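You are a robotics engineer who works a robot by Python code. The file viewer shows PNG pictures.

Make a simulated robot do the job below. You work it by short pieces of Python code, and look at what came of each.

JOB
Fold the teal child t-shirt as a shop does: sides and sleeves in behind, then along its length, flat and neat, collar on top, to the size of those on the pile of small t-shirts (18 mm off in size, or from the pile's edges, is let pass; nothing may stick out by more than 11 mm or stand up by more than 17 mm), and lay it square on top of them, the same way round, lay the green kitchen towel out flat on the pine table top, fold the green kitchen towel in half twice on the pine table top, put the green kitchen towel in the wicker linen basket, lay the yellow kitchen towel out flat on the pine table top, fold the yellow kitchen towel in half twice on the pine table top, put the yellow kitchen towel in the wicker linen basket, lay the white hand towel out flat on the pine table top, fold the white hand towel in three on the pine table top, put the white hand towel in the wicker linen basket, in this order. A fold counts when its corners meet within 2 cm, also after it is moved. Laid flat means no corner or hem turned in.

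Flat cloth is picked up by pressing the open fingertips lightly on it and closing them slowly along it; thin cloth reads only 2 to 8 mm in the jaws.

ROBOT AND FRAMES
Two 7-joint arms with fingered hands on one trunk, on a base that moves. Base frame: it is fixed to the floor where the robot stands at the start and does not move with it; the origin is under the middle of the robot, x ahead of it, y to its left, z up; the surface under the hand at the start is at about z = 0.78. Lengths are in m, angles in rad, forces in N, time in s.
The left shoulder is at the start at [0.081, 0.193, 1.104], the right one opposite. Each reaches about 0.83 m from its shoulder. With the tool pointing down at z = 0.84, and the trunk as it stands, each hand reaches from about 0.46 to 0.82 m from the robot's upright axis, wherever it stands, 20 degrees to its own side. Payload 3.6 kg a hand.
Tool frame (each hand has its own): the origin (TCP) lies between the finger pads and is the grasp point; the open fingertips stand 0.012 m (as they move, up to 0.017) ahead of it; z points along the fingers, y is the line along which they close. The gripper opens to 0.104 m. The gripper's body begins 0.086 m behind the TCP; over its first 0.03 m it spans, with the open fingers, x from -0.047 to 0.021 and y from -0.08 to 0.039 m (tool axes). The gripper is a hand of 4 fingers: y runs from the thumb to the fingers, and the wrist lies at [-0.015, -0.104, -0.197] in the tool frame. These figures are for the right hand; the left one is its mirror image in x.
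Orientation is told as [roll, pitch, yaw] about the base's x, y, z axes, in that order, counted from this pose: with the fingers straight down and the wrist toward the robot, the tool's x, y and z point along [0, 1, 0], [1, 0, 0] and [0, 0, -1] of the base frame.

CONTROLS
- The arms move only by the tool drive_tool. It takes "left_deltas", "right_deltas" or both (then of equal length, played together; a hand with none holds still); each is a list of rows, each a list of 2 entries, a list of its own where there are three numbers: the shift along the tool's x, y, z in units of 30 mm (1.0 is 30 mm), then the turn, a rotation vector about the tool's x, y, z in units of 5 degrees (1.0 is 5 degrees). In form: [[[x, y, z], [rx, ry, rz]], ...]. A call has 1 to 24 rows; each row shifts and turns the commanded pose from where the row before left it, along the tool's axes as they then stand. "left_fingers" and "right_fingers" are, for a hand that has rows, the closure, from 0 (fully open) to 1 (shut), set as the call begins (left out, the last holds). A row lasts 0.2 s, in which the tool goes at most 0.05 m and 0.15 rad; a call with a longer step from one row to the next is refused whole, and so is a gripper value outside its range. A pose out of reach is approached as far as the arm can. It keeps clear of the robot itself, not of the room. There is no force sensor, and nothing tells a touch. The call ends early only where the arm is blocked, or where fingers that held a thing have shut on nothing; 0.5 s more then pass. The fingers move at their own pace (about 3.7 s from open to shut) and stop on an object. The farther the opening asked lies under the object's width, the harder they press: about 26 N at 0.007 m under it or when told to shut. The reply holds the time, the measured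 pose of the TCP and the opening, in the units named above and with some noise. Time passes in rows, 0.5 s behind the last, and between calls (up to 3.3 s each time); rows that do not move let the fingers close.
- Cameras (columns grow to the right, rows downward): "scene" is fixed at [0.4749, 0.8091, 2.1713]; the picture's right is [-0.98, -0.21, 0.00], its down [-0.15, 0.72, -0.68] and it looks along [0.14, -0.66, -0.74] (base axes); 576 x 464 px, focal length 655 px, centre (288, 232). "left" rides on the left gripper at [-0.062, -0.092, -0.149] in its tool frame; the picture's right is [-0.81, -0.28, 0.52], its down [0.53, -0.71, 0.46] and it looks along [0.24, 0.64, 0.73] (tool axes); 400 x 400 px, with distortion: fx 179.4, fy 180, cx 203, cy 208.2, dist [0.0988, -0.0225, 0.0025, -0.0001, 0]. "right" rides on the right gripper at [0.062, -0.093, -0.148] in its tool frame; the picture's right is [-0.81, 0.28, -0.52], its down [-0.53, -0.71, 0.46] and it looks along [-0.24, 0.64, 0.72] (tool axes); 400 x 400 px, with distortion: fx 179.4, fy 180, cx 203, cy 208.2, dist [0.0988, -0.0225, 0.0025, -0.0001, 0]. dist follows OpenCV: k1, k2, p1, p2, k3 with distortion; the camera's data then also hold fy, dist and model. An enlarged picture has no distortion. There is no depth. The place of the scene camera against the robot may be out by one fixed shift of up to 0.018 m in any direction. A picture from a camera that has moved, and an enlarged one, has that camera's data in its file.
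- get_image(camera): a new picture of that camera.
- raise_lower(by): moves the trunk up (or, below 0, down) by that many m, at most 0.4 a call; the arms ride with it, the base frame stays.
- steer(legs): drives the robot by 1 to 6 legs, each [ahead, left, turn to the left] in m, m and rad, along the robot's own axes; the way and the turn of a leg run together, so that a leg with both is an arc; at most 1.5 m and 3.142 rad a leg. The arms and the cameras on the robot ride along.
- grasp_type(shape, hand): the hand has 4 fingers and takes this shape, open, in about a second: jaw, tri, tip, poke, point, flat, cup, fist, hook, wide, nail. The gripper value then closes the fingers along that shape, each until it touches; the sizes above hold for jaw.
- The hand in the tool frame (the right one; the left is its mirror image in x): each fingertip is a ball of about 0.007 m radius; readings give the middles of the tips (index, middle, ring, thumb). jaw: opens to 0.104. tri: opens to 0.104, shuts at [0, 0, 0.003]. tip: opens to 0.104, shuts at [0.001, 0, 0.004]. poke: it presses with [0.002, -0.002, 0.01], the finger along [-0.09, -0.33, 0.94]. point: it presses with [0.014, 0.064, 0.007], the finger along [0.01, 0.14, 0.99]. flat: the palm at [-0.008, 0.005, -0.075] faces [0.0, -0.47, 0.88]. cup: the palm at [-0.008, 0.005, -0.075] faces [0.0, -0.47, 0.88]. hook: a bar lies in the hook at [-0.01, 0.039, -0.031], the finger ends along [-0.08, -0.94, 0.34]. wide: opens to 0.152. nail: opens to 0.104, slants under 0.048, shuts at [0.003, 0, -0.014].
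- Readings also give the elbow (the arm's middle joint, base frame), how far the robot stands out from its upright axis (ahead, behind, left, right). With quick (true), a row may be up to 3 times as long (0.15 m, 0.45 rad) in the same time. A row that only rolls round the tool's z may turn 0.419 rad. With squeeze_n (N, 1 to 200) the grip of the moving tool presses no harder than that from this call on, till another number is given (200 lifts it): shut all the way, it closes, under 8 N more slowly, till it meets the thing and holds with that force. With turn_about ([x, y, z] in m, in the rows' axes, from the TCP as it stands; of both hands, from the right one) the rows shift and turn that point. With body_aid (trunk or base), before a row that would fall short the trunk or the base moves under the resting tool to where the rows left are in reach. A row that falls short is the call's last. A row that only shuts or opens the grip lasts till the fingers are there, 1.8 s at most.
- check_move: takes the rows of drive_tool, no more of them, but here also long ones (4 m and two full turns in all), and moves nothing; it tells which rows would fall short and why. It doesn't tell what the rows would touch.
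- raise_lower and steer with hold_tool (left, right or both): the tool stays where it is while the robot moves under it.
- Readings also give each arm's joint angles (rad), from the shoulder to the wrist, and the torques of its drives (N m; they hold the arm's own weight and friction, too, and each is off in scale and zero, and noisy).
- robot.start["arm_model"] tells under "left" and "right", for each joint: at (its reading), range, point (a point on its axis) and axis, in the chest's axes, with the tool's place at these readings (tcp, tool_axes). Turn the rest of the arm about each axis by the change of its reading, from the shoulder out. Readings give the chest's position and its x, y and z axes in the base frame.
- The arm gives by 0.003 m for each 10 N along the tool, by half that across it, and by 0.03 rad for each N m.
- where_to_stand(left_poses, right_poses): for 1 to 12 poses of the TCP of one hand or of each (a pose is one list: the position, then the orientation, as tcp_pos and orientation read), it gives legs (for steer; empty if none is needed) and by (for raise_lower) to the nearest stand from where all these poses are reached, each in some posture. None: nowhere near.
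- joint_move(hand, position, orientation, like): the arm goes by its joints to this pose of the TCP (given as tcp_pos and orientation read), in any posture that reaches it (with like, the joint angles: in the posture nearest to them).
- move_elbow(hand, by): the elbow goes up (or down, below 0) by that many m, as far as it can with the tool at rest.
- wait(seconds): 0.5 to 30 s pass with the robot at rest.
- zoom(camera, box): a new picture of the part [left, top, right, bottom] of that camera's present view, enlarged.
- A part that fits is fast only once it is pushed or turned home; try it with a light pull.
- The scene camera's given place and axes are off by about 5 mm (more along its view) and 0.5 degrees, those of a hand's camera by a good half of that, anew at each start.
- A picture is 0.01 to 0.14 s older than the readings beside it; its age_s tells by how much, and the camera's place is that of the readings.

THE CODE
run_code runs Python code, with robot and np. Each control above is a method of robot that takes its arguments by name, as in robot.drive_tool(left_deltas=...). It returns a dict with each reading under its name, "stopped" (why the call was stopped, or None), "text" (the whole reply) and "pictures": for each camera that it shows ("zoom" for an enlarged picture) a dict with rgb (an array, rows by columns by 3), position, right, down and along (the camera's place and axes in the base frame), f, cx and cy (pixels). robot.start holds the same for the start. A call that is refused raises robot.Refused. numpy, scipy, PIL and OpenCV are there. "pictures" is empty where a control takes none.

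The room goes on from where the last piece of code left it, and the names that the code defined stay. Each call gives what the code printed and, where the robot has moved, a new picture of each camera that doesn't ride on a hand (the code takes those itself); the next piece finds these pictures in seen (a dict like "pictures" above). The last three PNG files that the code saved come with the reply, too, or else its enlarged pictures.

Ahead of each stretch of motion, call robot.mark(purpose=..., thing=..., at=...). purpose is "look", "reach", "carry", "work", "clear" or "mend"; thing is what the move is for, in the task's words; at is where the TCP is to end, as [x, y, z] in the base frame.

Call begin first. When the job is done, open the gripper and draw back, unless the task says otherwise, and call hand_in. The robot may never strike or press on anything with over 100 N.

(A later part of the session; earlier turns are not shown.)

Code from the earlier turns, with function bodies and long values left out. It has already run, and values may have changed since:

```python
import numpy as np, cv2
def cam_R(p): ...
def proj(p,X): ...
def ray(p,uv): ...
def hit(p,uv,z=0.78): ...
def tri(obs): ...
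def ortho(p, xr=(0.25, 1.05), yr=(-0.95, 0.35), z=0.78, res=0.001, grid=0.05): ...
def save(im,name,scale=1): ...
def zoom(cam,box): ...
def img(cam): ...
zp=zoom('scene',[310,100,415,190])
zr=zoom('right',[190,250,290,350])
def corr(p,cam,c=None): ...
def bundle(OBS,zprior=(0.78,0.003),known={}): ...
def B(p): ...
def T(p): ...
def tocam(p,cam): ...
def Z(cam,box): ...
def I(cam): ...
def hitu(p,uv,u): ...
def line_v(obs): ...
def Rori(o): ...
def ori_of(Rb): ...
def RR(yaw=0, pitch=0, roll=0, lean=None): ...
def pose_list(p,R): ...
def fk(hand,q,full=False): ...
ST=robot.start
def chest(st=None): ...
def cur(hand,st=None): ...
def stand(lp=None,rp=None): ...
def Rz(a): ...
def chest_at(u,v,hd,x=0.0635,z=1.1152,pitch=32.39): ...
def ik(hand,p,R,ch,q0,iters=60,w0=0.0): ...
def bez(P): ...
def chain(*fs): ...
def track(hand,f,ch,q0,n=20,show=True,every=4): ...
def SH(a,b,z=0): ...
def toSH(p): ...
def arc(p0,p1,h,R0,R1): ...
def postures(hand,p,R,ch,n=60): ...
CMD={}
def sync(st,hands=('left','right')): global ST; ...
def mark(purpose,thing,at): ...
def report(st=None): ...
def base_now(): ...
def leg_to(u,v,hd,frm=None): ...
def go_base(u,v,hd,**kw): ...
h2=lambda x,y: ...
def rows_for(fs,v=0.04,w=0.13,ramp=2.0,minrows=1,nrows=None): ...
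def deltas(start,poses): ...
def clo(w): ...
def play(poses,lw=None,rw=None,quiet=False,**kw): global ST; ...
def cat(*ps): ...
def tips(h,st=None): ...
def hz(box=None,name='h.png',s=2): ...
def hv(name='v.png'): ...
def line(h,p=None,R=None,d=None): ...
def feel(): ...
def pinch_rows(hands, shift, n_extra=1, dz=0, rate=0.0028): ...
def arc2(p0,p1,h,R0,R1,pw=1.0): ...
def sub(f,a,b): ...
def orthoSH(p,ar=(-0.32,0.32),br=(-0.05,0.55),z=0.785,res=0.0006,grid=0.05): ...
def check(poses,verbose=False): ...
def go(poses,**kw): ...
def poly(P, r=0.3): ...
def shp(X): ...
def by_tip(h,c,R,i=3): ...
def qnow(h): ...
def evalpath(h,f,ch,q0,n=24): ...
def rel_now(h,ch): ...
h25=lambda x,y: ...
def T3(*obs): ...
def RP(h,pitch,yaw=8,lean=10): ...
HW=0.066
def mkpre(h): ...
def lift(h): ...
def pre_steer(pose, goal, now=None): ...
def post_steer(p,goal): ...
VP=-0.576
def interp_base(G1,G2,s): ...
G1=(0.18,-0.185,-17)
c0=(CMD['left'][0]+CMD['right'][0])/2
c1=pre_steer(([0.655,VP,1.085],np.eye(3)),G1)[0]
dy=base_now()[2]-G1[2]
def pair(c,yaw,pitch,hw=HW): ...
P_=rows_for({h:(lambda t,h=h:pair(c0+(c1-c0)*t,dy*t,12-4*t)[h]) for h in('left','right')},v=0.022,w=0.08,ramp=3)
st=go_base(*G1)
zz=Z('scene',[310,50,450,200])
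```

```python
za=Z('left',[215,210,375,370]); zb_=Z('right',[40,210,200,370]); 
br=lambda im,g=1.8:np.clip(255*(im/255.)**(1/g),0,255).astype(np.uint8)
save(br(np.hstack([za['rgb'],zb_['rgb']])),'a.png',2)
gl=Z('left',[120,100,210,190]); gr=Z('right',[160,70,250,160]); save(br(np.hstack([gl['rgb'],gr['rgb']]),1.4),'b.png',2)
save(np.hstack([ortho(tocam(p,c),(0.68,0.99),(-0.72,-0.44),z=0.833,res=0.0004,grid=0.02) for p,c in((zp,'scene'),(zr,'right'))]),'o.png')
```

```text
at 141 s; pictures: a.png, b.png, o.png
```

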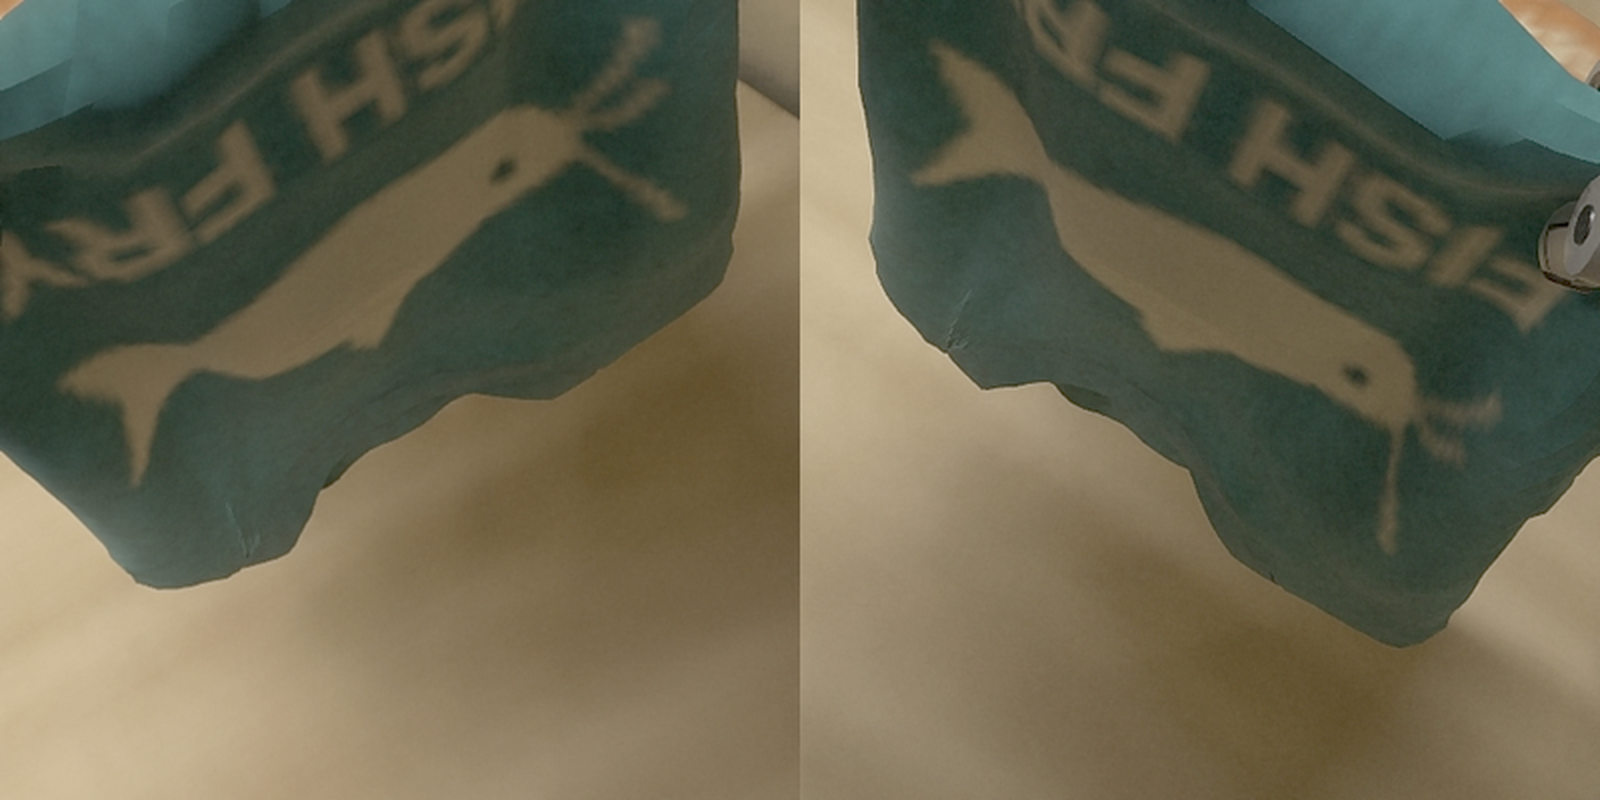

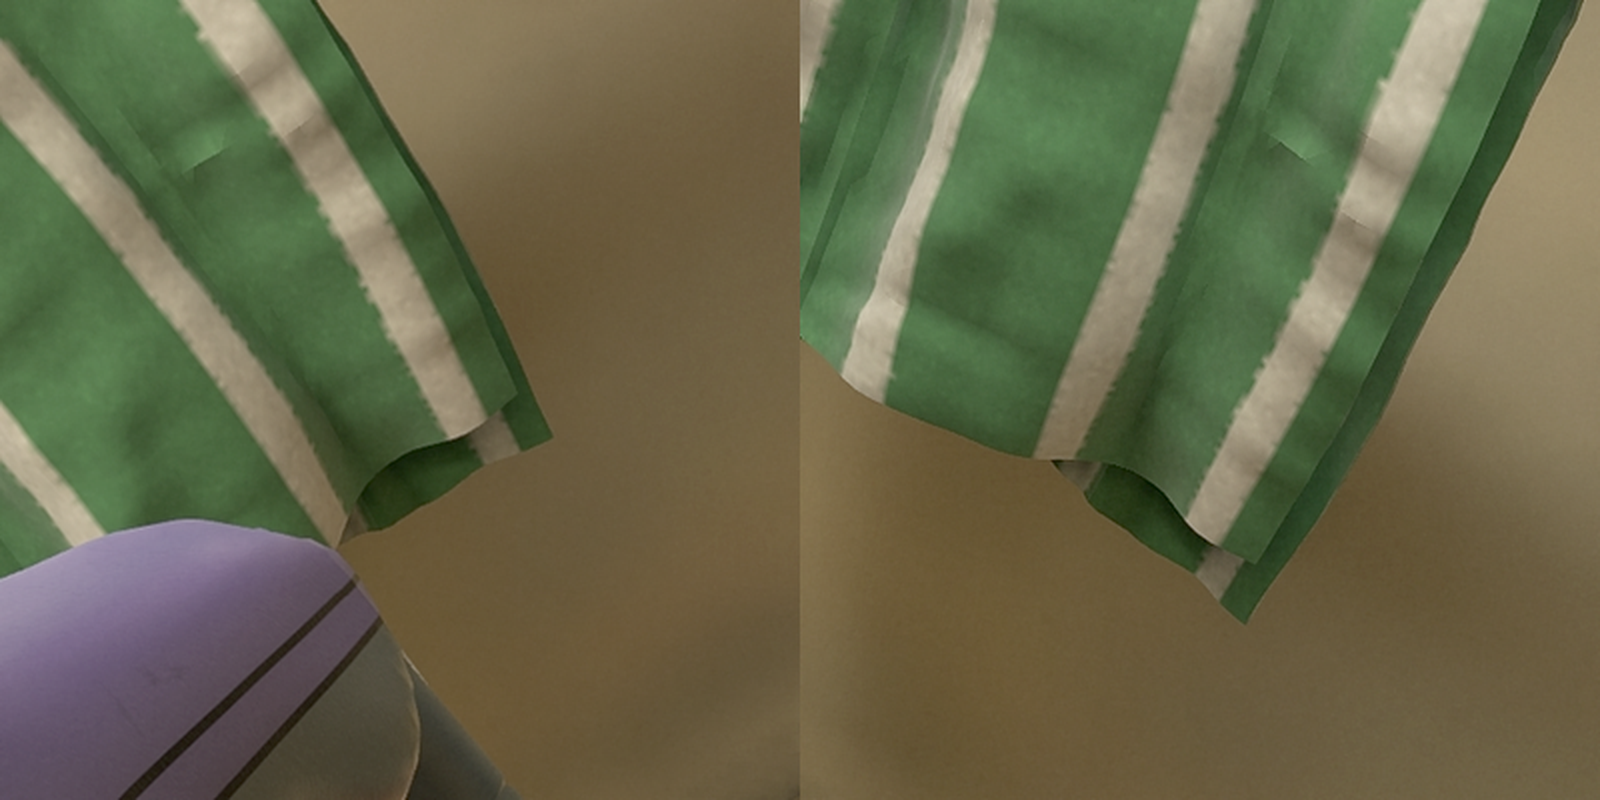

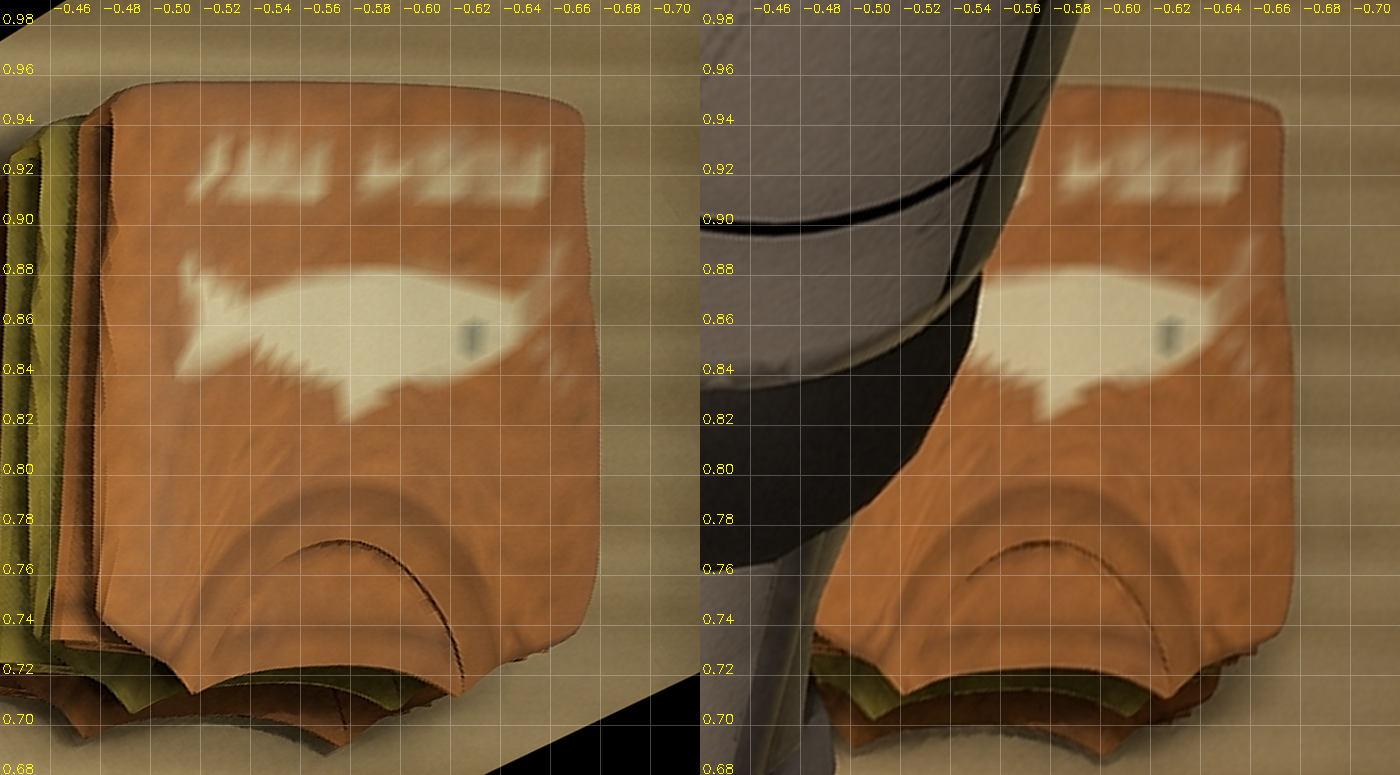

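```python
def T4(*obs):
    X,e=tri(list(obs)); return X.round(4),[x.tolist() for x in e]
print('colL',T4((za,h2(293,551)),(zb_,h2(986-800,389))))
print('colR',T4((za,h2(553,400)),(zb_,h2(1233-800,557))))
print('seamL',T4((za,h2(245,563)),(zb_,h2(948-800,350))))
print('shL',T4((za,h2(135,580)),(zb_,h2(872-800,240))))
print('shR',T4((za,h2(728,275)),(zb_,h2(1447-800,628))))
print('eye',T4((za,h2(503,172)),(zb_,h2(1355-800,377))))
print('green front R',T4((gl,h2(517,398)),(gr,h2(1258-800,564))))
print('green back R',T4((gl,h2(552,437)),(gr,h2(1246-800,625))))
print('green bulge',T4((gl,h2(338,545)),(gr,h2(1035-800,457))))
```

```text
colL (array([ 0.622 , -0.523 ,  0.8755]), [[0.6, 0.9], [0.7, -0.8]])
colR (array([ 0.6193, -0.6157,  0.8753]), [[1.2, 1.4], [0.9, -1.5]])
seamL (array([ 0.6232, -0.5087,  0.8856]), [[0.8, 1.3], [1.0, -1.2]])
shL (array([ 0.6262, -0.4811,  0.9196]), [[-0.4, -0.7], [-0.6, 0.6]])
shR (array([ 0.6308, -0.6878,  0.8656]), [[-5.5, -6.2], [-4.1, 6.8]])
eye (array([ 0.6359, -0.6165,  0.992 ]), [[1.0, 1.1], [0.7, -1.2]])
green front R (array([ 0.9393, -0.5512,  1.0692]), [[-0.4, -0.6], [-0.4, 0.7]])
green back R (array([ 0.9482, -0.5543,  1.0512]), [[0.5, 0.7], [0.4, -0.7]])
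green bulge (array([ 0.9176, -0.4949,  1.0707]), [[0.7, 0.9], [0.5, -1.0]])
at 141 s; pictures: none, as the robot has not moved
```

```python
def pairpath(W,r=0.35):
    # W: list of (u,v,z,pitch)
    g=poly([(np.array(w[:3]),RR(0,w[3])) for w in W],r)
    def mk(h,s):
        def f(t):
            p,R=g(t); pt=np.degrees(np.arctan2(R[0,2],-R[2,2])); return p+[0,s*HW,0],RP(h,pt)
        return f
    return {h:mk(h,s) for h,s in(('left',1),('right',-1))}
c=(CMD['left'][0]+CMD['right'][0])/2
P_=rows_for(pairpath([(*c,8),(0.675,-0.576,1.028,7),(0.765,-0.576,1.02,6),(0.80,-0.576,0.993,5)]),v=0.018,ramp=2); print(len(P_['left']))
st=go(P_)
a,b=hv()
zz=Z('scene',[310,80,440,200]); save(zz['rgb'],'s.png',2)
```

```text
13
l [ 0.799  -0.5101  0.9933] d [-1.  -0.1  0.3] ang 0.3 w 0.0 q [ 2.28 -0.13 -1.56  0.86  1.05 -1.24  1.29] el [ 0.58 -0.18  1.15]
r [ 0.8001 -0.6419  0.9926] d [ 0.1  0.1 -0.4] ang 0.2 w 0.0 q [ 2.02  0.52 -0.81  0.7   1.35 -1.29 -0.36] el [ 0.43 -0.61  1.09]
base [ 0.178 -0.185] -17.1 chest [ 0.238 -0.202  1.116] t 145.0
at 145 s; pictures: scene, v.png, s.png
```

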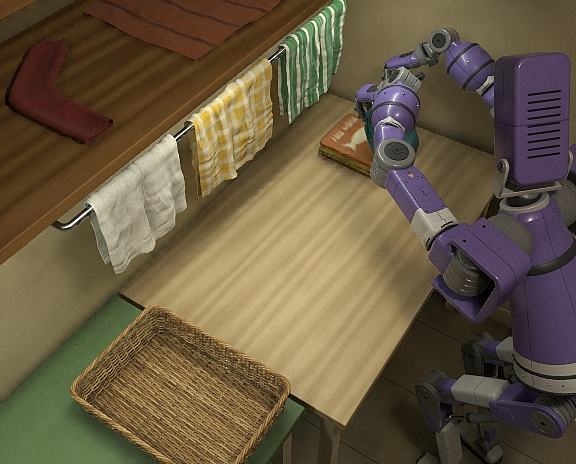

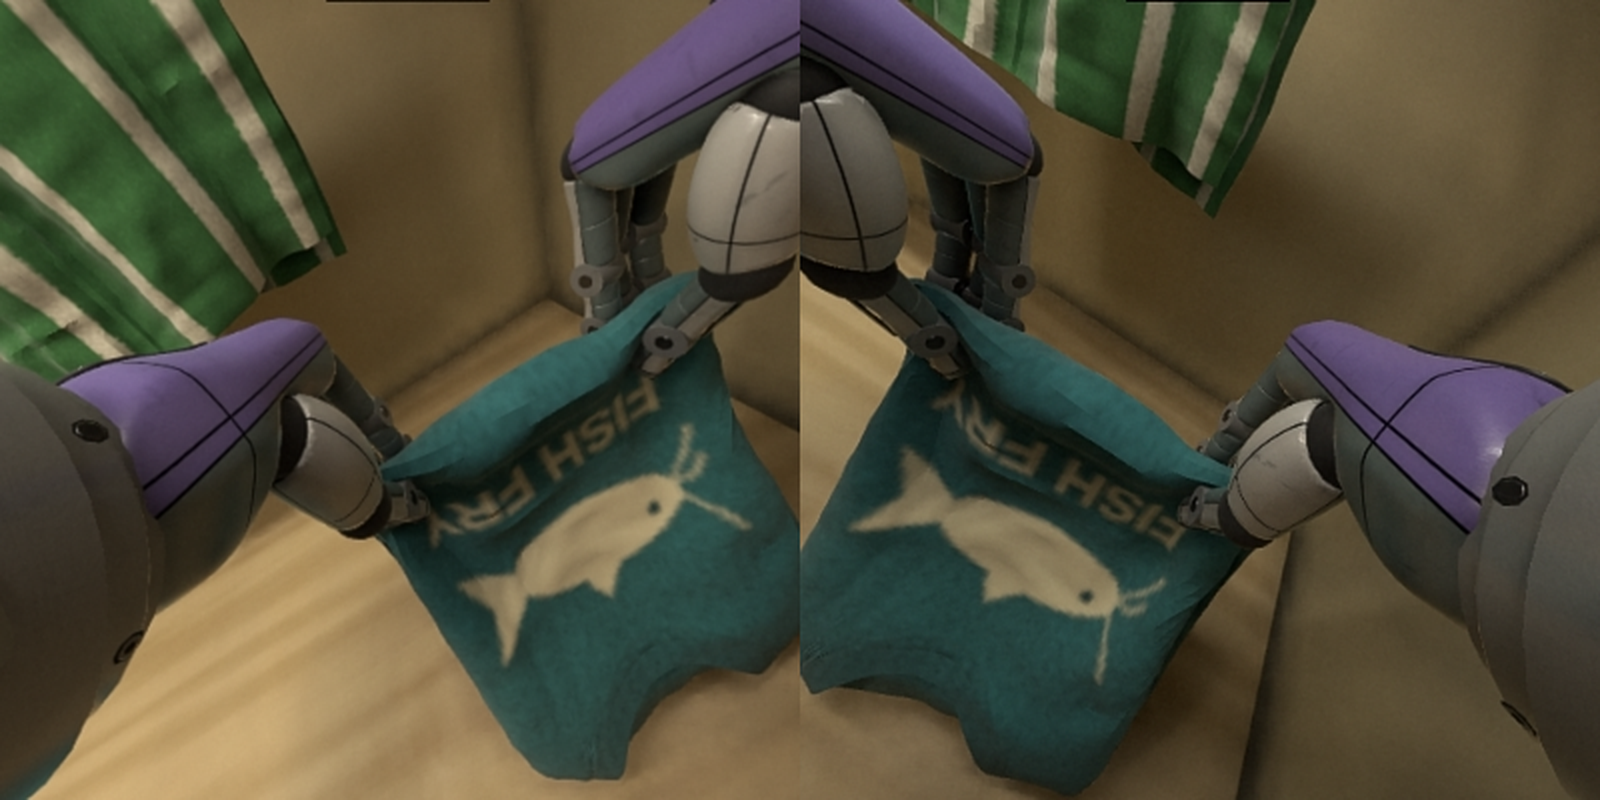

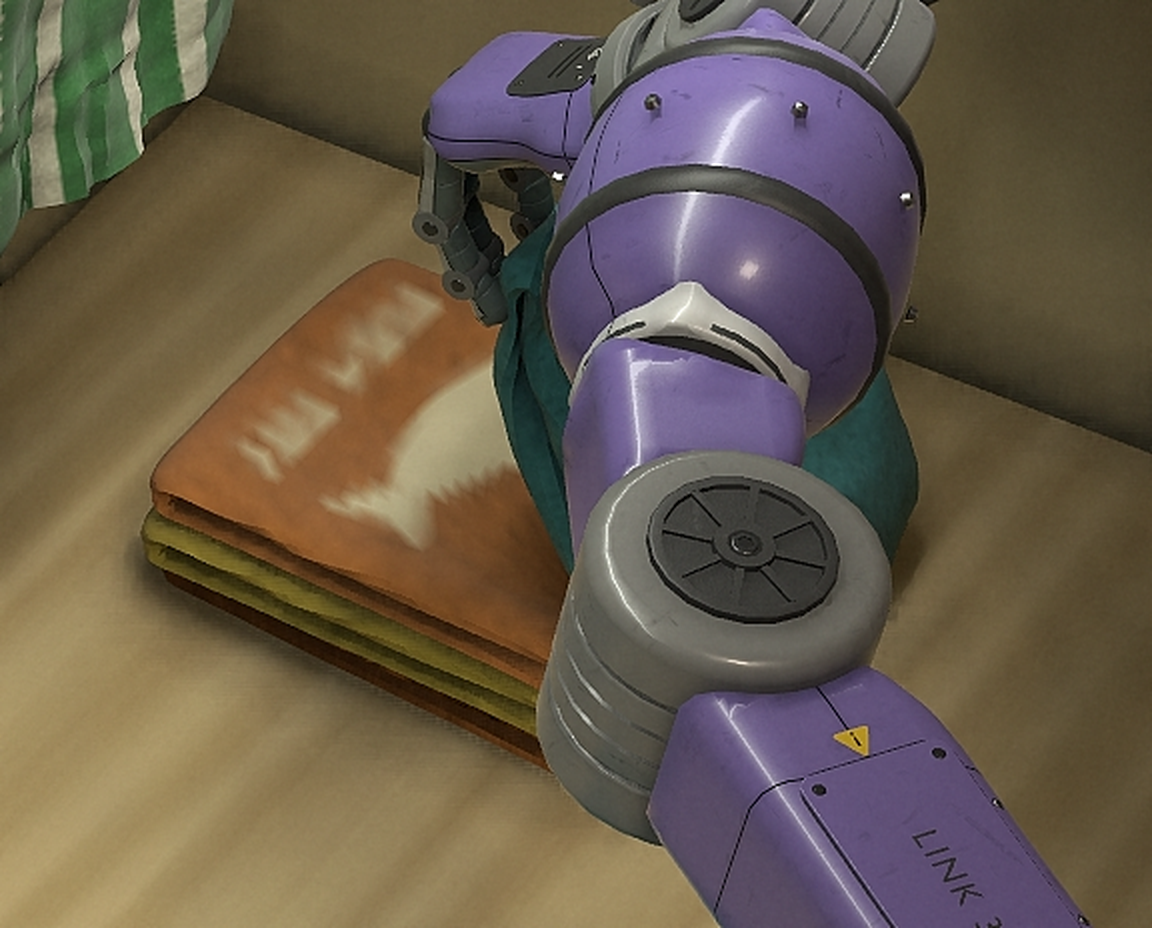

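```python
report()
import inspect
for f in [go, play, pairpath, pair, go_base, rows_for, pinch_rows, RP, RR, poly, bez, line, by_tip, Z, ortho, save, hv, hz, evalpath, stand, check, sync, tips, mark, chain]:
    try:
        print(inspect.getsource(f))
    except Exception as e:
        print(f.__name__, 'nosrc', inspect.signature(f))
```

```text
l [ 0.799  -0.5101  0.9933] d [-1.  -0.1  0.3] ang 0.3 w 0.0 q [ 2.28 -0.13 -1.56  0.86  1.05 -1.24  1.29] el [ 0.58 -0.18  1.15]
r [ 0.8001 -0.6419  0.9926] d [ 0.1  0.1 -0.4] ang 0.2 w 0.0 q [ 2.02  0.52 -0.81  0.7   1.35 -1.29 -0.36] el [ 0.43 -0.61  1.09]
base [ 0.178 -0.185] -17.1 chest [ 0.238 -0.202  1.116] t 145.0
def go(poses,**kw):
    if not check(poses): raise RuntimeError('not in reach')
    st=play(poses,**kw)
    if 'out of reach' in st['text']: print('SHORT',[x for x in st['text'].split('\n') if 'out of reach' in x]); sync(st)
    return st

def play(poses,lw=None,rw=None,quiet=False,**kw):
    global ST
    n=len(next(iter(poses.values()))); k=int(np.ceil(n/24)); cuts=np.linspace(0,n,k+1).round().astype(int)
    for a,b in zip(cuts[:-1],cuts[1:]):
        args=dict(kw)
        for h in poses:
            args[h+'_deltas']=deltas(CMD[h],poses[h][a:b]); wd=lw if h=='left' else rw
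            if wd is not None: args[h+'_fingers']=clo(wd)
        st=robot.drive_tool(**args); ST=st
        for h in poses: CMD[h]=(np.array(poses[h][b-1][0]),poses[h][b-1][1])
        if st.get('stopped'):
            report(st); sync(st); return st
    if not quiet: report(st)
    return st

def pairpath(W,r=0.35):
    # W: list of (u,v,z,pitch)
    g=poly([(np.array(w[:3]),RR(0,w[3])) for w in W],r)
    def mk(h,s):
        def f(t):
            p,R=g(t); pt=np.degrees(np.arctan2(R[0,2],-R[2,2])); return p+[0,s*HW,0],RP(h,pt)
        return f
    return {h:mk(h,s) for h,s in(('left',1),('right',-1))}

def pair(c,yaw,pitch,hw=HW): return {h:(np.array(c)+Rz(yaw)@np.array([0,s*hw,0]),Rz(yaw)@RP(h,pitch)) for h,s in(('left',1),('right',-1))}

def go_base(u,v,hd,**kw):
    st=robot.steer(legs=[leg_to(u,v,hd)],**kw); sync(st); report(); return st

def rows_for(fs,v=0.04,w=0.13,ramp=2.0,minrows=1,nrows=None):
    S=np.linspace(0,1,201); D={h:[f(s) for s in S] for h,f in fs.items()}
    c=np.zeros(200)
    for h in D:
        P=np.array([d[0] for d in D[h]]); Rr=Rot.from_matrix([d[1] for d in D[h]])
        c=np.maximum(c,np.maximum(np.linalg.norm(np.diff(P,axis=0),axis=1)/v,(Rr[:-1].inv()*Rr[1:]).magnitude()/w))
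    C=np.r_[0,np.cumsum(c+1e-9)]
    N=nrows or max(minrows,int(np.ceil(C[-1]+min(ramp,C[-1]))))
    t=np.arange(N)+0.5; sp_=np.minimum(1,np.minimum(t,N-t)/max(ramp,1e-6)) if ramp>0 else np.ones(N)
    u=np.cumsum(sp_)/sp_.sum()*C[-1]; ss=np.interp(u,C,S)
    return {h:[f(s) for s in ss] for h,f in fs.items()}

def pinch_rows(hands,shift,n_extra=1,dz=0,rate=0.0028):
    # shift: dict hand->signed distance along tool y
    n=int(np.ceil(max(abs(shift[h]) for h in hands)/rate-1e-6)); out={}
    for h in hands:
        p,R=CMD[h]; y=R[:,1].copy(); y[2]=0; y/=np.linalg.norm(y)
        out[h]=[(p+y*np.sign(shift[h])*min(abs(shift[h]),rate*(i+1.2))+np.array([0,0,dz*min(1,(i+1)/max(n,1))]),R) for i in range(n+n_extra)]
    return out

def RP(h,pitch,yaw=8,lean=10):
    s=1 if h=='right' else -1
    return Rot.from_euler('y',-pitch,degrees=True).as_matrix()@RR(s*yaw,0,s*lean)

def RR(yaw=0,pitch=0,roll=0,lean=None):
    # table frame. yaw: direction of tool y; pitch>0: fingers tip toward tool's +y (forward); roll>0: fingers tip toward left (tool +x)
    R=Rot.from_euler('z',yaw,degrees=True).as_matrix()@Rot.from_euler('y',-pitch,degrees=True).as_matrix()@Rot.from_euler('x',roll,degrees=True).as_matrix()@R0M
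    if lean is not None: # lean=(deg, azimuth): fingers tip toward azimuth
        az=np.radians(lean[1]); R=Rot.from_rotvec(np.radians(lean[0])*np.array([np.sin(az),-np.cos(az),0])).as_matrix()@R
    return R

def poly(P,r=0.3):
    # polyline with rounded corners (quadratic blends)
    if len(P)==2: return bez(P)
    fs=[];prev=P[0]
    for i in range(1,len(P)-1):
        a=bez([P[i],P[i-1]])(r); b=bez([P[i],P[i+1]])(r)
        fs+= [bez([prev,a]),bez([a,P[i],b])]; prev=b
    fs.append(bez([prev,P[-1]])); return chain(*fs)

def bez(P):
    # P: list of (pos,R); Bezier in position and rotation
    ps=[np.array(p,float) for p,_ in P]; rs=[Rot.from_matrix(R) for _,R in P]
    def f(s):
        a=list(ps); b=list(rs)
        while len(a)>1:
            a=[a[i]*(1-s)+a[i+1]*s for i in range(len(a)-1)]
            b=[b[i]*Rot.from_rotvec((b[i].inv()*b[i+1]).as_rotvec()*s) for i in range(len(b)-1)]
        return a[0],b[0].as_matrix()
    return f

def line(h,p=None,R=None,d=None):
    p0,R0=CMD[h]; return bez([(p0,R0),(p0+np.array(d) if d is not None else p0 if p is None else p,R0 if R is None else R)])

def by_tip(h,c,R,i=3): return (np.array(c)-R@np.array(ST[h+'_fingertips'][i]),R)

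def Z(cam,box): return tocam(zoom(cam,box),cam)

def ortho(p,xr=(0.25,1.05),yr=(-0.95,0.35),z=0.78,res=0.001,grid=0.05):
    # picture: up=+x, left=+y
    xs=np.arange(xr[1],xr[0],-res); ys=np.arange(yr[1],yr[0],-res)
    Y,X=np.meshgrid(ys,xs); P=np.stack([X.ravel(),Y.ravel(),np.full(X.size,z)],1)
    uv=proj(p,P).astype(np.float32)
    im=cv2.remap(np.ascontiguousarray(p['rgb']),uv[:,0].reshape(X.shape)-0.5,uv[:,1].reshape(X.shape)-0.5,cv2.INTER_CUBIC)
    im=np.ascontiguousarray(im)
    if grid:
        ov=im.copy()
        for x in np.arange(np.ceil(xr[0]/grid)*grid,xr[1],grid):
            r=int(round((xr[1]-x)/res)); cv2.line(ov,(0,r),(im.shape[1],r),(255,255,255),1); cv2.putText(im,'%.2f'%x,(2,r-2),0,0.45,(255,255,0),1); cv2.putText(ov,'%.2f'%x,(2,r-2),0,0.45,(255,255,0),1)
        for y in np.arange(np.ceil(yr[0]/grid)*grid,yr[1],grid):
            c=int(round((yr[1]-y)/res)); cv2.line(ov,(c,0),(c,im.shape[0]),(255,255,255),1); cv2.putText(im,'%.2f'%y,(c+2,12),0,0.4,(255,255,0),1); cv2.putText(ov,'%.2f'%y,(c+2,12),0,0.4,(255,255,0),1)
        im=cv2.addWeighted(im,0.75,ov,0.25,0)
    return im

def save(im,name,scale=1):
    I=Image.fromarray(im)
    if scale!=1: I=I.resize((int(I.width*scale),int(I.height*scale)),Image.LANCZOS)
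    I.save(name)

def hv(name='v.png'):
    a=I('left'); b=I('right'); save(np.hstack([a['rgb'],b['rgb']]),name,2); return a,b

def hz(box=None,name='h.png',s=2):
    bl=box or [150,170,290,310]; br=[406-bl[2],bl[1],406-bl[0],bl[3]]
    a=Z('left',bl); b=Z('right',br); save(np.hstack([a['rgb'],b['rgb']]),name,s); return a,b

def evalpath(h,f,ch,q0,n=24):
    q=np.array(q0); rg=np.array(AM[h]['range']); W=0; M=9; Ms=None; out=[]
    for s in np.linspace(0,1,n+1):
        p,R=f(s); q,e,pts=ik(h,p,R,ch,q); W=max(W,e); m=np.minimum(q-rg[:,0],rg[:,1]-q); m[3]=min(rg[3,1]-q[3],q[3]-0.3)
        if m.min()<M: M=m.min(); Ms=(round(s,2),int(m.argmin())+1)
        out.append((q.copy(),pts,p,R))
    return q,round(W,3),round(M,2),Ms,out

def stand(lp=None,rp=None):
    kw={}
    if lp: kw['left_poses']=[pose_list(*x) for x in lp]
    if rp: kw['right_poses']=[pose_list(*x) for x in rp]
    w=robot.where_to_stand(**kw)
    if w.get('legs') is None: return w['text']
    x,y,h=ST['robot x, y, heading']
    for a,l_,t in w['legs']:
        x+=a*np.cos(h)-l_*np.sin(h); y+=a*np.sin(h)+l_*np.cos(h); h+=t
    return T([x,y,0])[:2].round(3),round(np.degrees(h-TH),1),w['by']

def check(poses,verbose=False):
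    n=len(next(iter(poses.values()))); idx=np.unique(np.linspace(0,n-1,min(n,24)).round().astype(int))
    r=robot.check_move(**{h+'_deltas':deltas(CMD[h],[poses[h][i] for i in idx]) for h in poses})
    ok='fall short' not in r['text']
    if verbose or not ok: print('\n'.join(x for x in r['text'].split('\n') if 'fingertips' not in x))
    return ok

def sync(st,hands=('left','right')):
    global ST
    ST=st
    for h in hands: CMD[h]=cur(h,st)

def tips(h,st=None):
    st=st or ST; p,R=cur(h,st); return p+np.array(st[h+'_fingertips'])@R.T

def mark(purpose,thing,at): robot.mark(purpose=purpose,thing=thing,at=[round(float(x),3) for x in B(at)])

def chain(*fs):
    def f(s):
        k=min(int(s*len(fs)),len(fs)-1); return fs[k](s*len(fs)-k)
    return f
at 145 s; pictures: none, as the robot has not moved
```

```python
a,b=hv()
s=I('scene'); save(s['rgb'],'s.png',2)
c=proj(s,np.array([[0.83,-0.578,0.88]]))[0]; print(c)
z=Z('scene',[int(c[0]-70),int(c[1]-60),int(c[0]+70),int(c[1]+53)]); save(z['rgb'],'z.png',2)
print(ST['text'])
```

```text
[369.30940316 128.84092766]
time_s: 145.0
left_tcp_pos: [0.5587, -0.7658, 0.9933]
left_orientation: [-0.166, -0.089, -0.51]
left_grip_width: 0.0
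left_shape: jaw
left_fingertips: [[-0.0057, 0.0033, 0.0042], [0.0135, 0.0036, 0.0051], [0.0285, 0.0006, 0.0015], [0.0016, -0.0127, 0.0037]]
left_joint angles: [2.278, -0.134, -1.564, 0.857, 1.052, -1.236, 1.288]
left_joint torques: [18.71, 1.87, 4.13, -0.16, -0.36, 0.27, 0.09]
left_elbow: [0.474, -0.377, 1.148]
right_tcp_pos: [0.5118, -0.889, 0.9926]
right_orientation: [0.159, -0.089, -0.232]
right_grip_width: 0.0
right_shape: jaw
right_fingertips: [[0.0056, 0.0024, 0.0033], [-0.0133, 0.0035, 0.004], [-0.0278, 0.0009, 0.0004], [0.0001, -0.0146, 0.0044]]
right_joint angles: [2.023, 0.525, -0.808, 0.696, 1.351, -1.288, -0.36]
right_joint torques: [15.79, 1.14, 3.21, 4.87, 0.32, 0.63, 0.11]
right_elbow: [0.177, -0.72, 1.093]
left joints allow a turn about the tool's z of: [1.222, -0.349]
right joints allow a turn about the tool's z of: [1.222, -0.175]
trunk travel left (down, up): [-0.338, 0.198]
robot x, y, heading: [0.0981, -0.2371, -0.671]
stands out: [0.78, 0.28, 0.26, 0.43]
chest position: [0.1485, -0.2752, 1.1156]
chest axes: [[0.6634, -0.5227, -0.5354], [0.6189, 0.7855, 0.0], [0.4205, -0.3313, 0.8446]]
at 145 s; pictures: v.png, s.png, z.png
```

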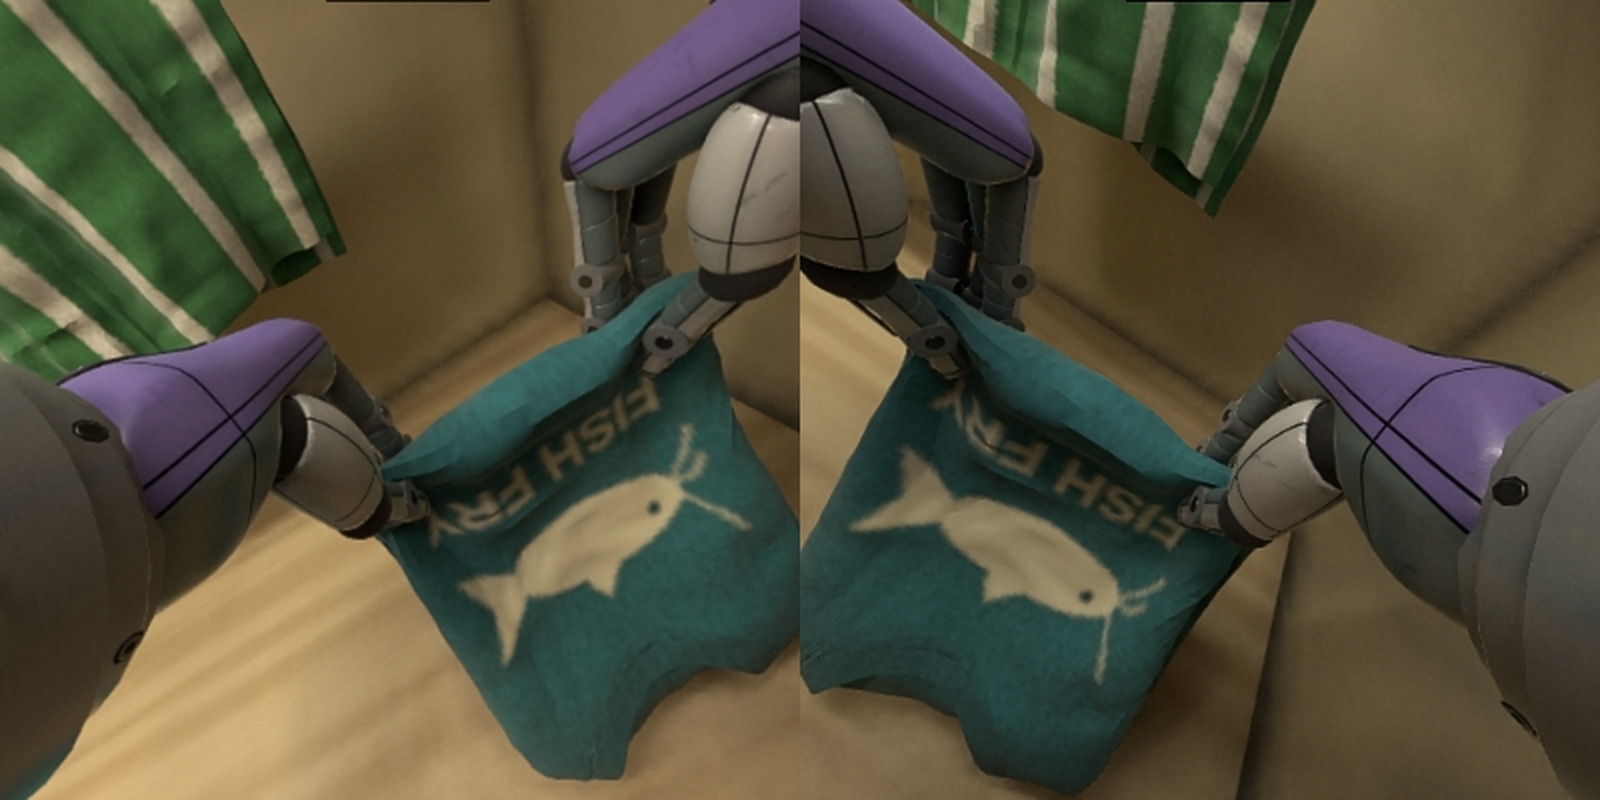

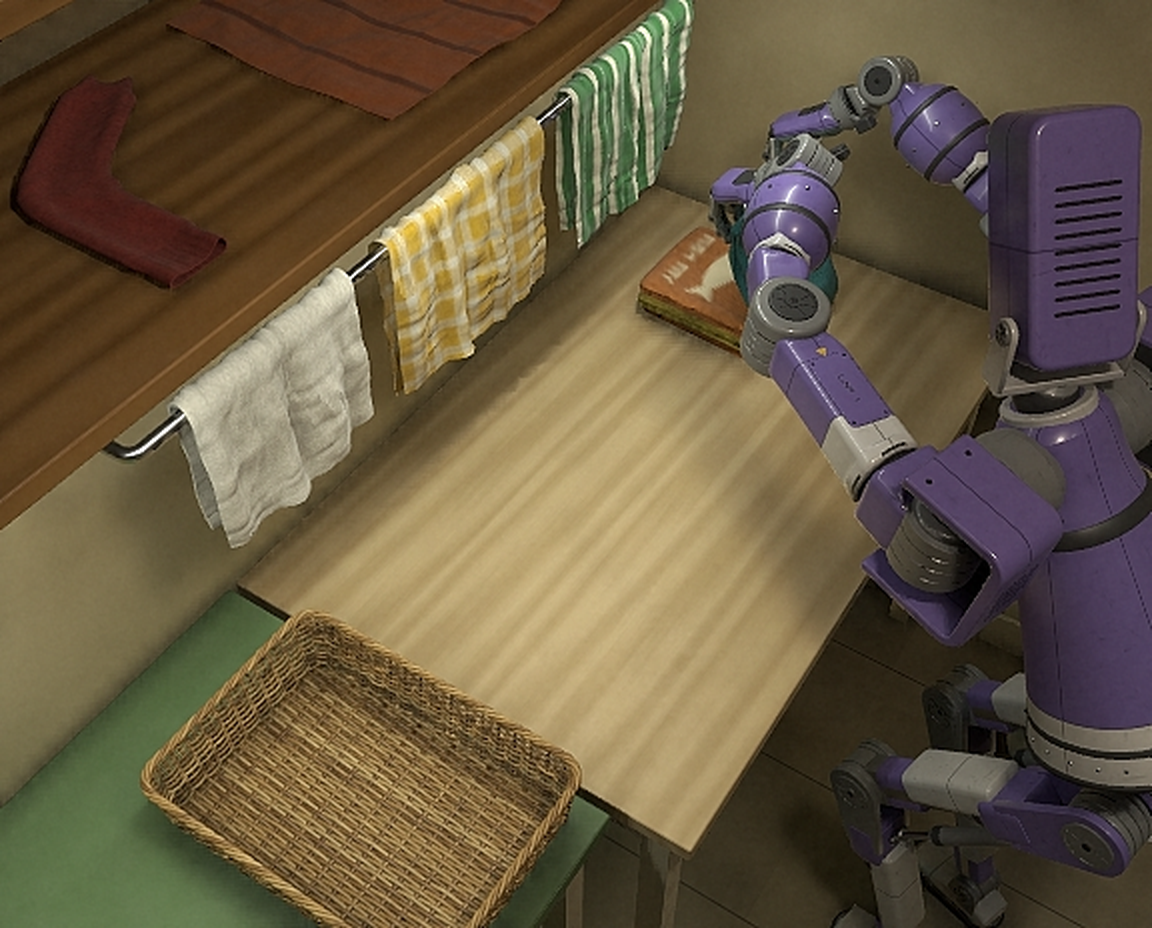

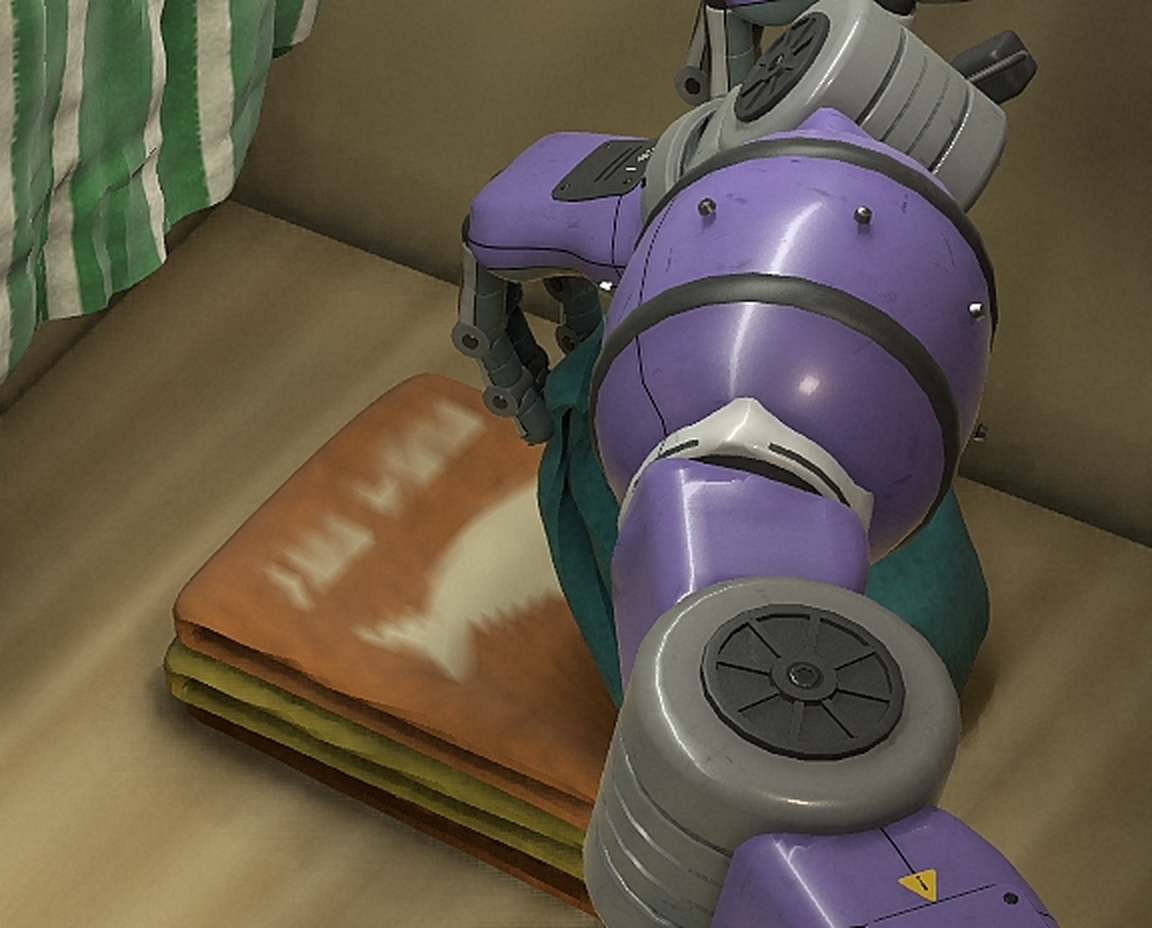

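```python
def elbow_shift(h,q,p,R,ch,dz):
    # move along null space till elbow z changes by dz
    q=np.array(q); q,e,pts=ik(h,p,R,ch,q); z0=pts[3][2]
    for it in range(300):
        P,Rt,pp,axs=fk(h,q,True); J=np.vstack([np.cross(axs,P-pp).T,0.3*axs.T]); n=np.linalg.svd(J)[2][-1]
        q1,e1,p1=ik(h,p,R,ch,q+0.02*n); 
        if np.sign(p1[3][2]-pts[3][2])!=np.sign(dz): q1,e1,p1=ik(h,p,R,ch,q-0.02*n)
        if e1>1e-3 or abs(p1[3][2]-pts[3][2])<1e-5: break
        q,pts=q1,p1
        if abs(pts[3][2]-z0)>=abs(dz): break
    return q,pts
b0=base_now()
def simsteer(h,q,goal,n=12,frm=None,pose=None):
    frm=b0 if frm is None else np.array(frm); p,R=pose or CMD[h]
    for s in np.linspace(0,1,n+1):
        b=frm*(1-s)+np.array(goal)*s; q,e,pts=ik(h,p,R,chest_at(*b),q)
    return q,e,pts
rest=pairpath([(0.80,-0.576,0.993,5),(0.85,-0.576,0.96,5),(0.922,-0.576,0.885,0),(0.93,-0.576,0.85,0)])
for goal in [(0.31,-0.24,-18),(0.30,-0.22,-22),(0.28,-0.22,-22),(0.33,-0.2,-25),(0.3,-0.18,-28)]:
  for dz in (0,-0.08):
    for h in ('left','right'):
        q=qnow(h)
        if h=='right' and dz: q,pts=elbow_shift(h,q,*CMD[h],chest(),dz)
        elif dz: continue
        q,e,pts=simsteer(h,q,goal)
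        q2,W,M,Ms,out=evalpath(h,rest[h],chest_at(*goal),q)
        print(goal,dz,h,'el',pts[3].round(2),'e',round(e,4),'| end el',out[-1][1][3].round(2),W,M,Ms,q2.round(2))
```

```text
(0.31, -0.24, -18) 0 left el [ 0.74 -0.16  1.17] e 0.0003 | end el [ 0.74 -0.17  1.08] 0.0 0.46 (np.float64(0.0), 6) [ 2.07  0.11 -1.68  1.14  0.94 -1.12  1.46]
(0.31, -0.24, -18) 0 right el [ 0.43 -0.74  1.04] e 0.0 | end el [ 0.55 -0.65  1.02] 0.0 0.54 (np.float64(1.0), 4) [ 1.77  0.48 -0.87  0.84  1.3  -1.12 -0.24]
(0.31, -0.24, -18) -0.08 right el [ 0.53 -0.63  0.95] e 0.0003 | end el [ 0.58 -0.59  0.98] 0.0 0.06 (np.float64(0.0), 6) [ 1.62  0.2  -0.07  0.84  0.62 -1.4  -0.44]
(0.3, -0.22, -22) 0 left el [ 0.74 -0.16  1.17] e 0.0002 | end el [ 0.74 -0.18  1.08] 0.0 0.46 (np.float64(0.0), 6) [ 2.07  0.14 -1.67  1.1   0.95 -1.11  1.45]
(0.3, -0.22, -22) 0 right el [ 0.43 -0.71  1.04] e 0.0002 | end el [ 0.57 -0.58  1.06] 0.0 0.02 (np.float64(1.0), 4) [ 1.93  0.21 -0.85  0.32  1.35 -1.09 -0.55]
(0.3, -0.22, -22) -0.08 right el [ 0.51 -0.61  0.96] e 0.0002 | end el [ 0.58 -0.57  1.05] 0.0 0.02 (np.float64(1.0), 4) [ 1.88  0.11 -0.1   0.32  0.64 -1.19 -0.63]
(0.28, -0.22, -22) 0 left el [ 0.72 -0.16  1.16] e 0.0001 | end el [ 0.72 -0.18  1.08] 0.0 0.49 (np.float64(0.0), 6) [ 2.06  0.11 -1.66  0.98  0.98 -1.07  1.36]
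(0.28, -0.22, -22) 0 right el [ 0.43 -0.7   1.05] e 0.0002 | end el [ 0.57 -0.55  1.08] 0.021 -0.11 (np.float64(0.71), 4) [ 1.96  0.23 -1.17  0.35  1.63 -1.02 -0.51]
(0.28, -0.22, -22) -0.08 right el [ 0.5  -0.61  0.97] e 0.0001 | end el [ 0.55 -0.58  1.05] 0.02 -0.25 (np.float64(0.75), 4) [ 2.01  0.08 -0.47  0.05  1.   -1.06 -0.69]
(0.33, -0.2, -25) 0 left el [ 0.77 -0.17  1.17] e 0.0 | end el [ 0.78 -0.17  1.08] 0.0 0.39 (np.float64(0.0), 6) [ 2.08  0.18 -1.69  1.22  0.92 -1.18  1.57]
(0.33, -0.2, -25) 0 right el [ 0.43 -0.7   1.04] e 0.0002 | end el [ 0.57 -0.59  1.04] 0.0 0.22 (np.float64(1.0), 4) [ 1.87  0.28 -0.87  0.52  1.35 -1.12 -0.48]
(0.33, -0.2, -25) -0.08 right el [ 0.52 -0.6   0.96] e 0.0002 | end el [ 0.58 -0.57  1.02] 0.0 0.1 (np.float64(0.0), 6) [ 1.78  0.12 -0.11  0.52  0.65 -1.29 -0.6 ]
(0.3, -0.18, -28) 0 left el [ 0.75 -0.16  1.16] e 0.0002 | end el [ 0.75 -0.17  1.08] 0.0 0.44 (np.float64(0.0), 6) [ 2.07  0.17 -1.67  1.04  0.95 -1.12  1.47]
(0.3, -0.18, -28) 0 right el [ 0.43 -0.66  1.05] e 0.0001 | end el [ 0.56 -0.52  1.07] 0.044 0.01 (np.float64(0.58), 4) [ 1.95  0.18 -1.2   0.35  1.68 -1.04 -0.57]
(0.3, -0.18, -28) -0.08 right el [ 0.5  -0.58  0.99] e 0.0001 | end el [ 0.56 -0.53  1.09] 0.042 0.01 (np.float64(0.58), 4) [ 1.89  0.12 -0.65  0.35  1.11 -1.14 -0.58]
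at 145 s; pictures: none, as the robot has not moved
```

```python
keep={h:CMD[h] for h in CMD}
mark('carry','teal child t-shirt',(0.92,-0.576,0.885))
st=robot.move_elbow(hand='right',by=-0.06); sync(st); report()
q,e,pts=simsteer('right',qnow('right'),(0.315,-0.235,-19)); print(pts[3],q)
```

```text
l [ 0.7988 -0.5103  0.9935] d [0. 0. 0.] ang 0.0 w 0.0 q [ 2.27 -0.14 -1.57  0.86  1.05 -1.23  1.29] el [ 0.58 -0.18  1.15]
r [ 0.8    -0.6417  0.9931] d [0. 0. 0.] ang 0.0 w 0.0 q [ 1.92  0.34 -0.15  0.7   0.77 -1.48 -0.47] el [ 0.45 -0.57  1.07]
base [ 0.178 -0.185] -17.1 chest [ 0.238 -0.202  1.117] t 146.4
[ 0.51301212 -0.6449107   0.95145365] [ 1.46662741  0.43241505 -0.00690777  1.65589077  0.8975745  -1.86189524
 -0.09545808]
at 147 s; pictures: scene
```

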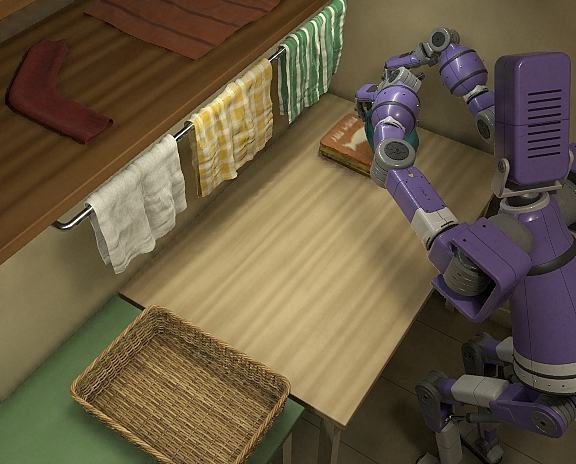

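```python
st=go_base(0.31,-0.238,-18.5,hold_tool='both'); print(st.get('stopped'))
for h in keep: print(h,(CMD[h][0]-keep[h][0]).round(4))
a,b=hv()
```

```text
l [ 0.7992 -0.5092  0.9934] d [0. 0. 0.] ang 0.0 w 0.0 q [ 2.31  0.13 -1.55  1.68  1.   -1.57  1.77] el [ 0.74 -0.16  1.16]
r [ 0.8    -0.6408  0.993 ] d [0. 0. 0.] ang 0.0 w 0.0 q [ 1.46  0.43  0.01  1.65  0.88 -1.87 -0.1 ] el [ 0.51 -0.64  0.95]
base [ 0.311 -0.236] -18.4 chest [ 0.37  -0.256  1.117] t 150.1
None
left [-0.0008  0.0008  0.0004]
right [-0.      0.0012  0.    ]
at 150 s; pictures: scene, v.png
```

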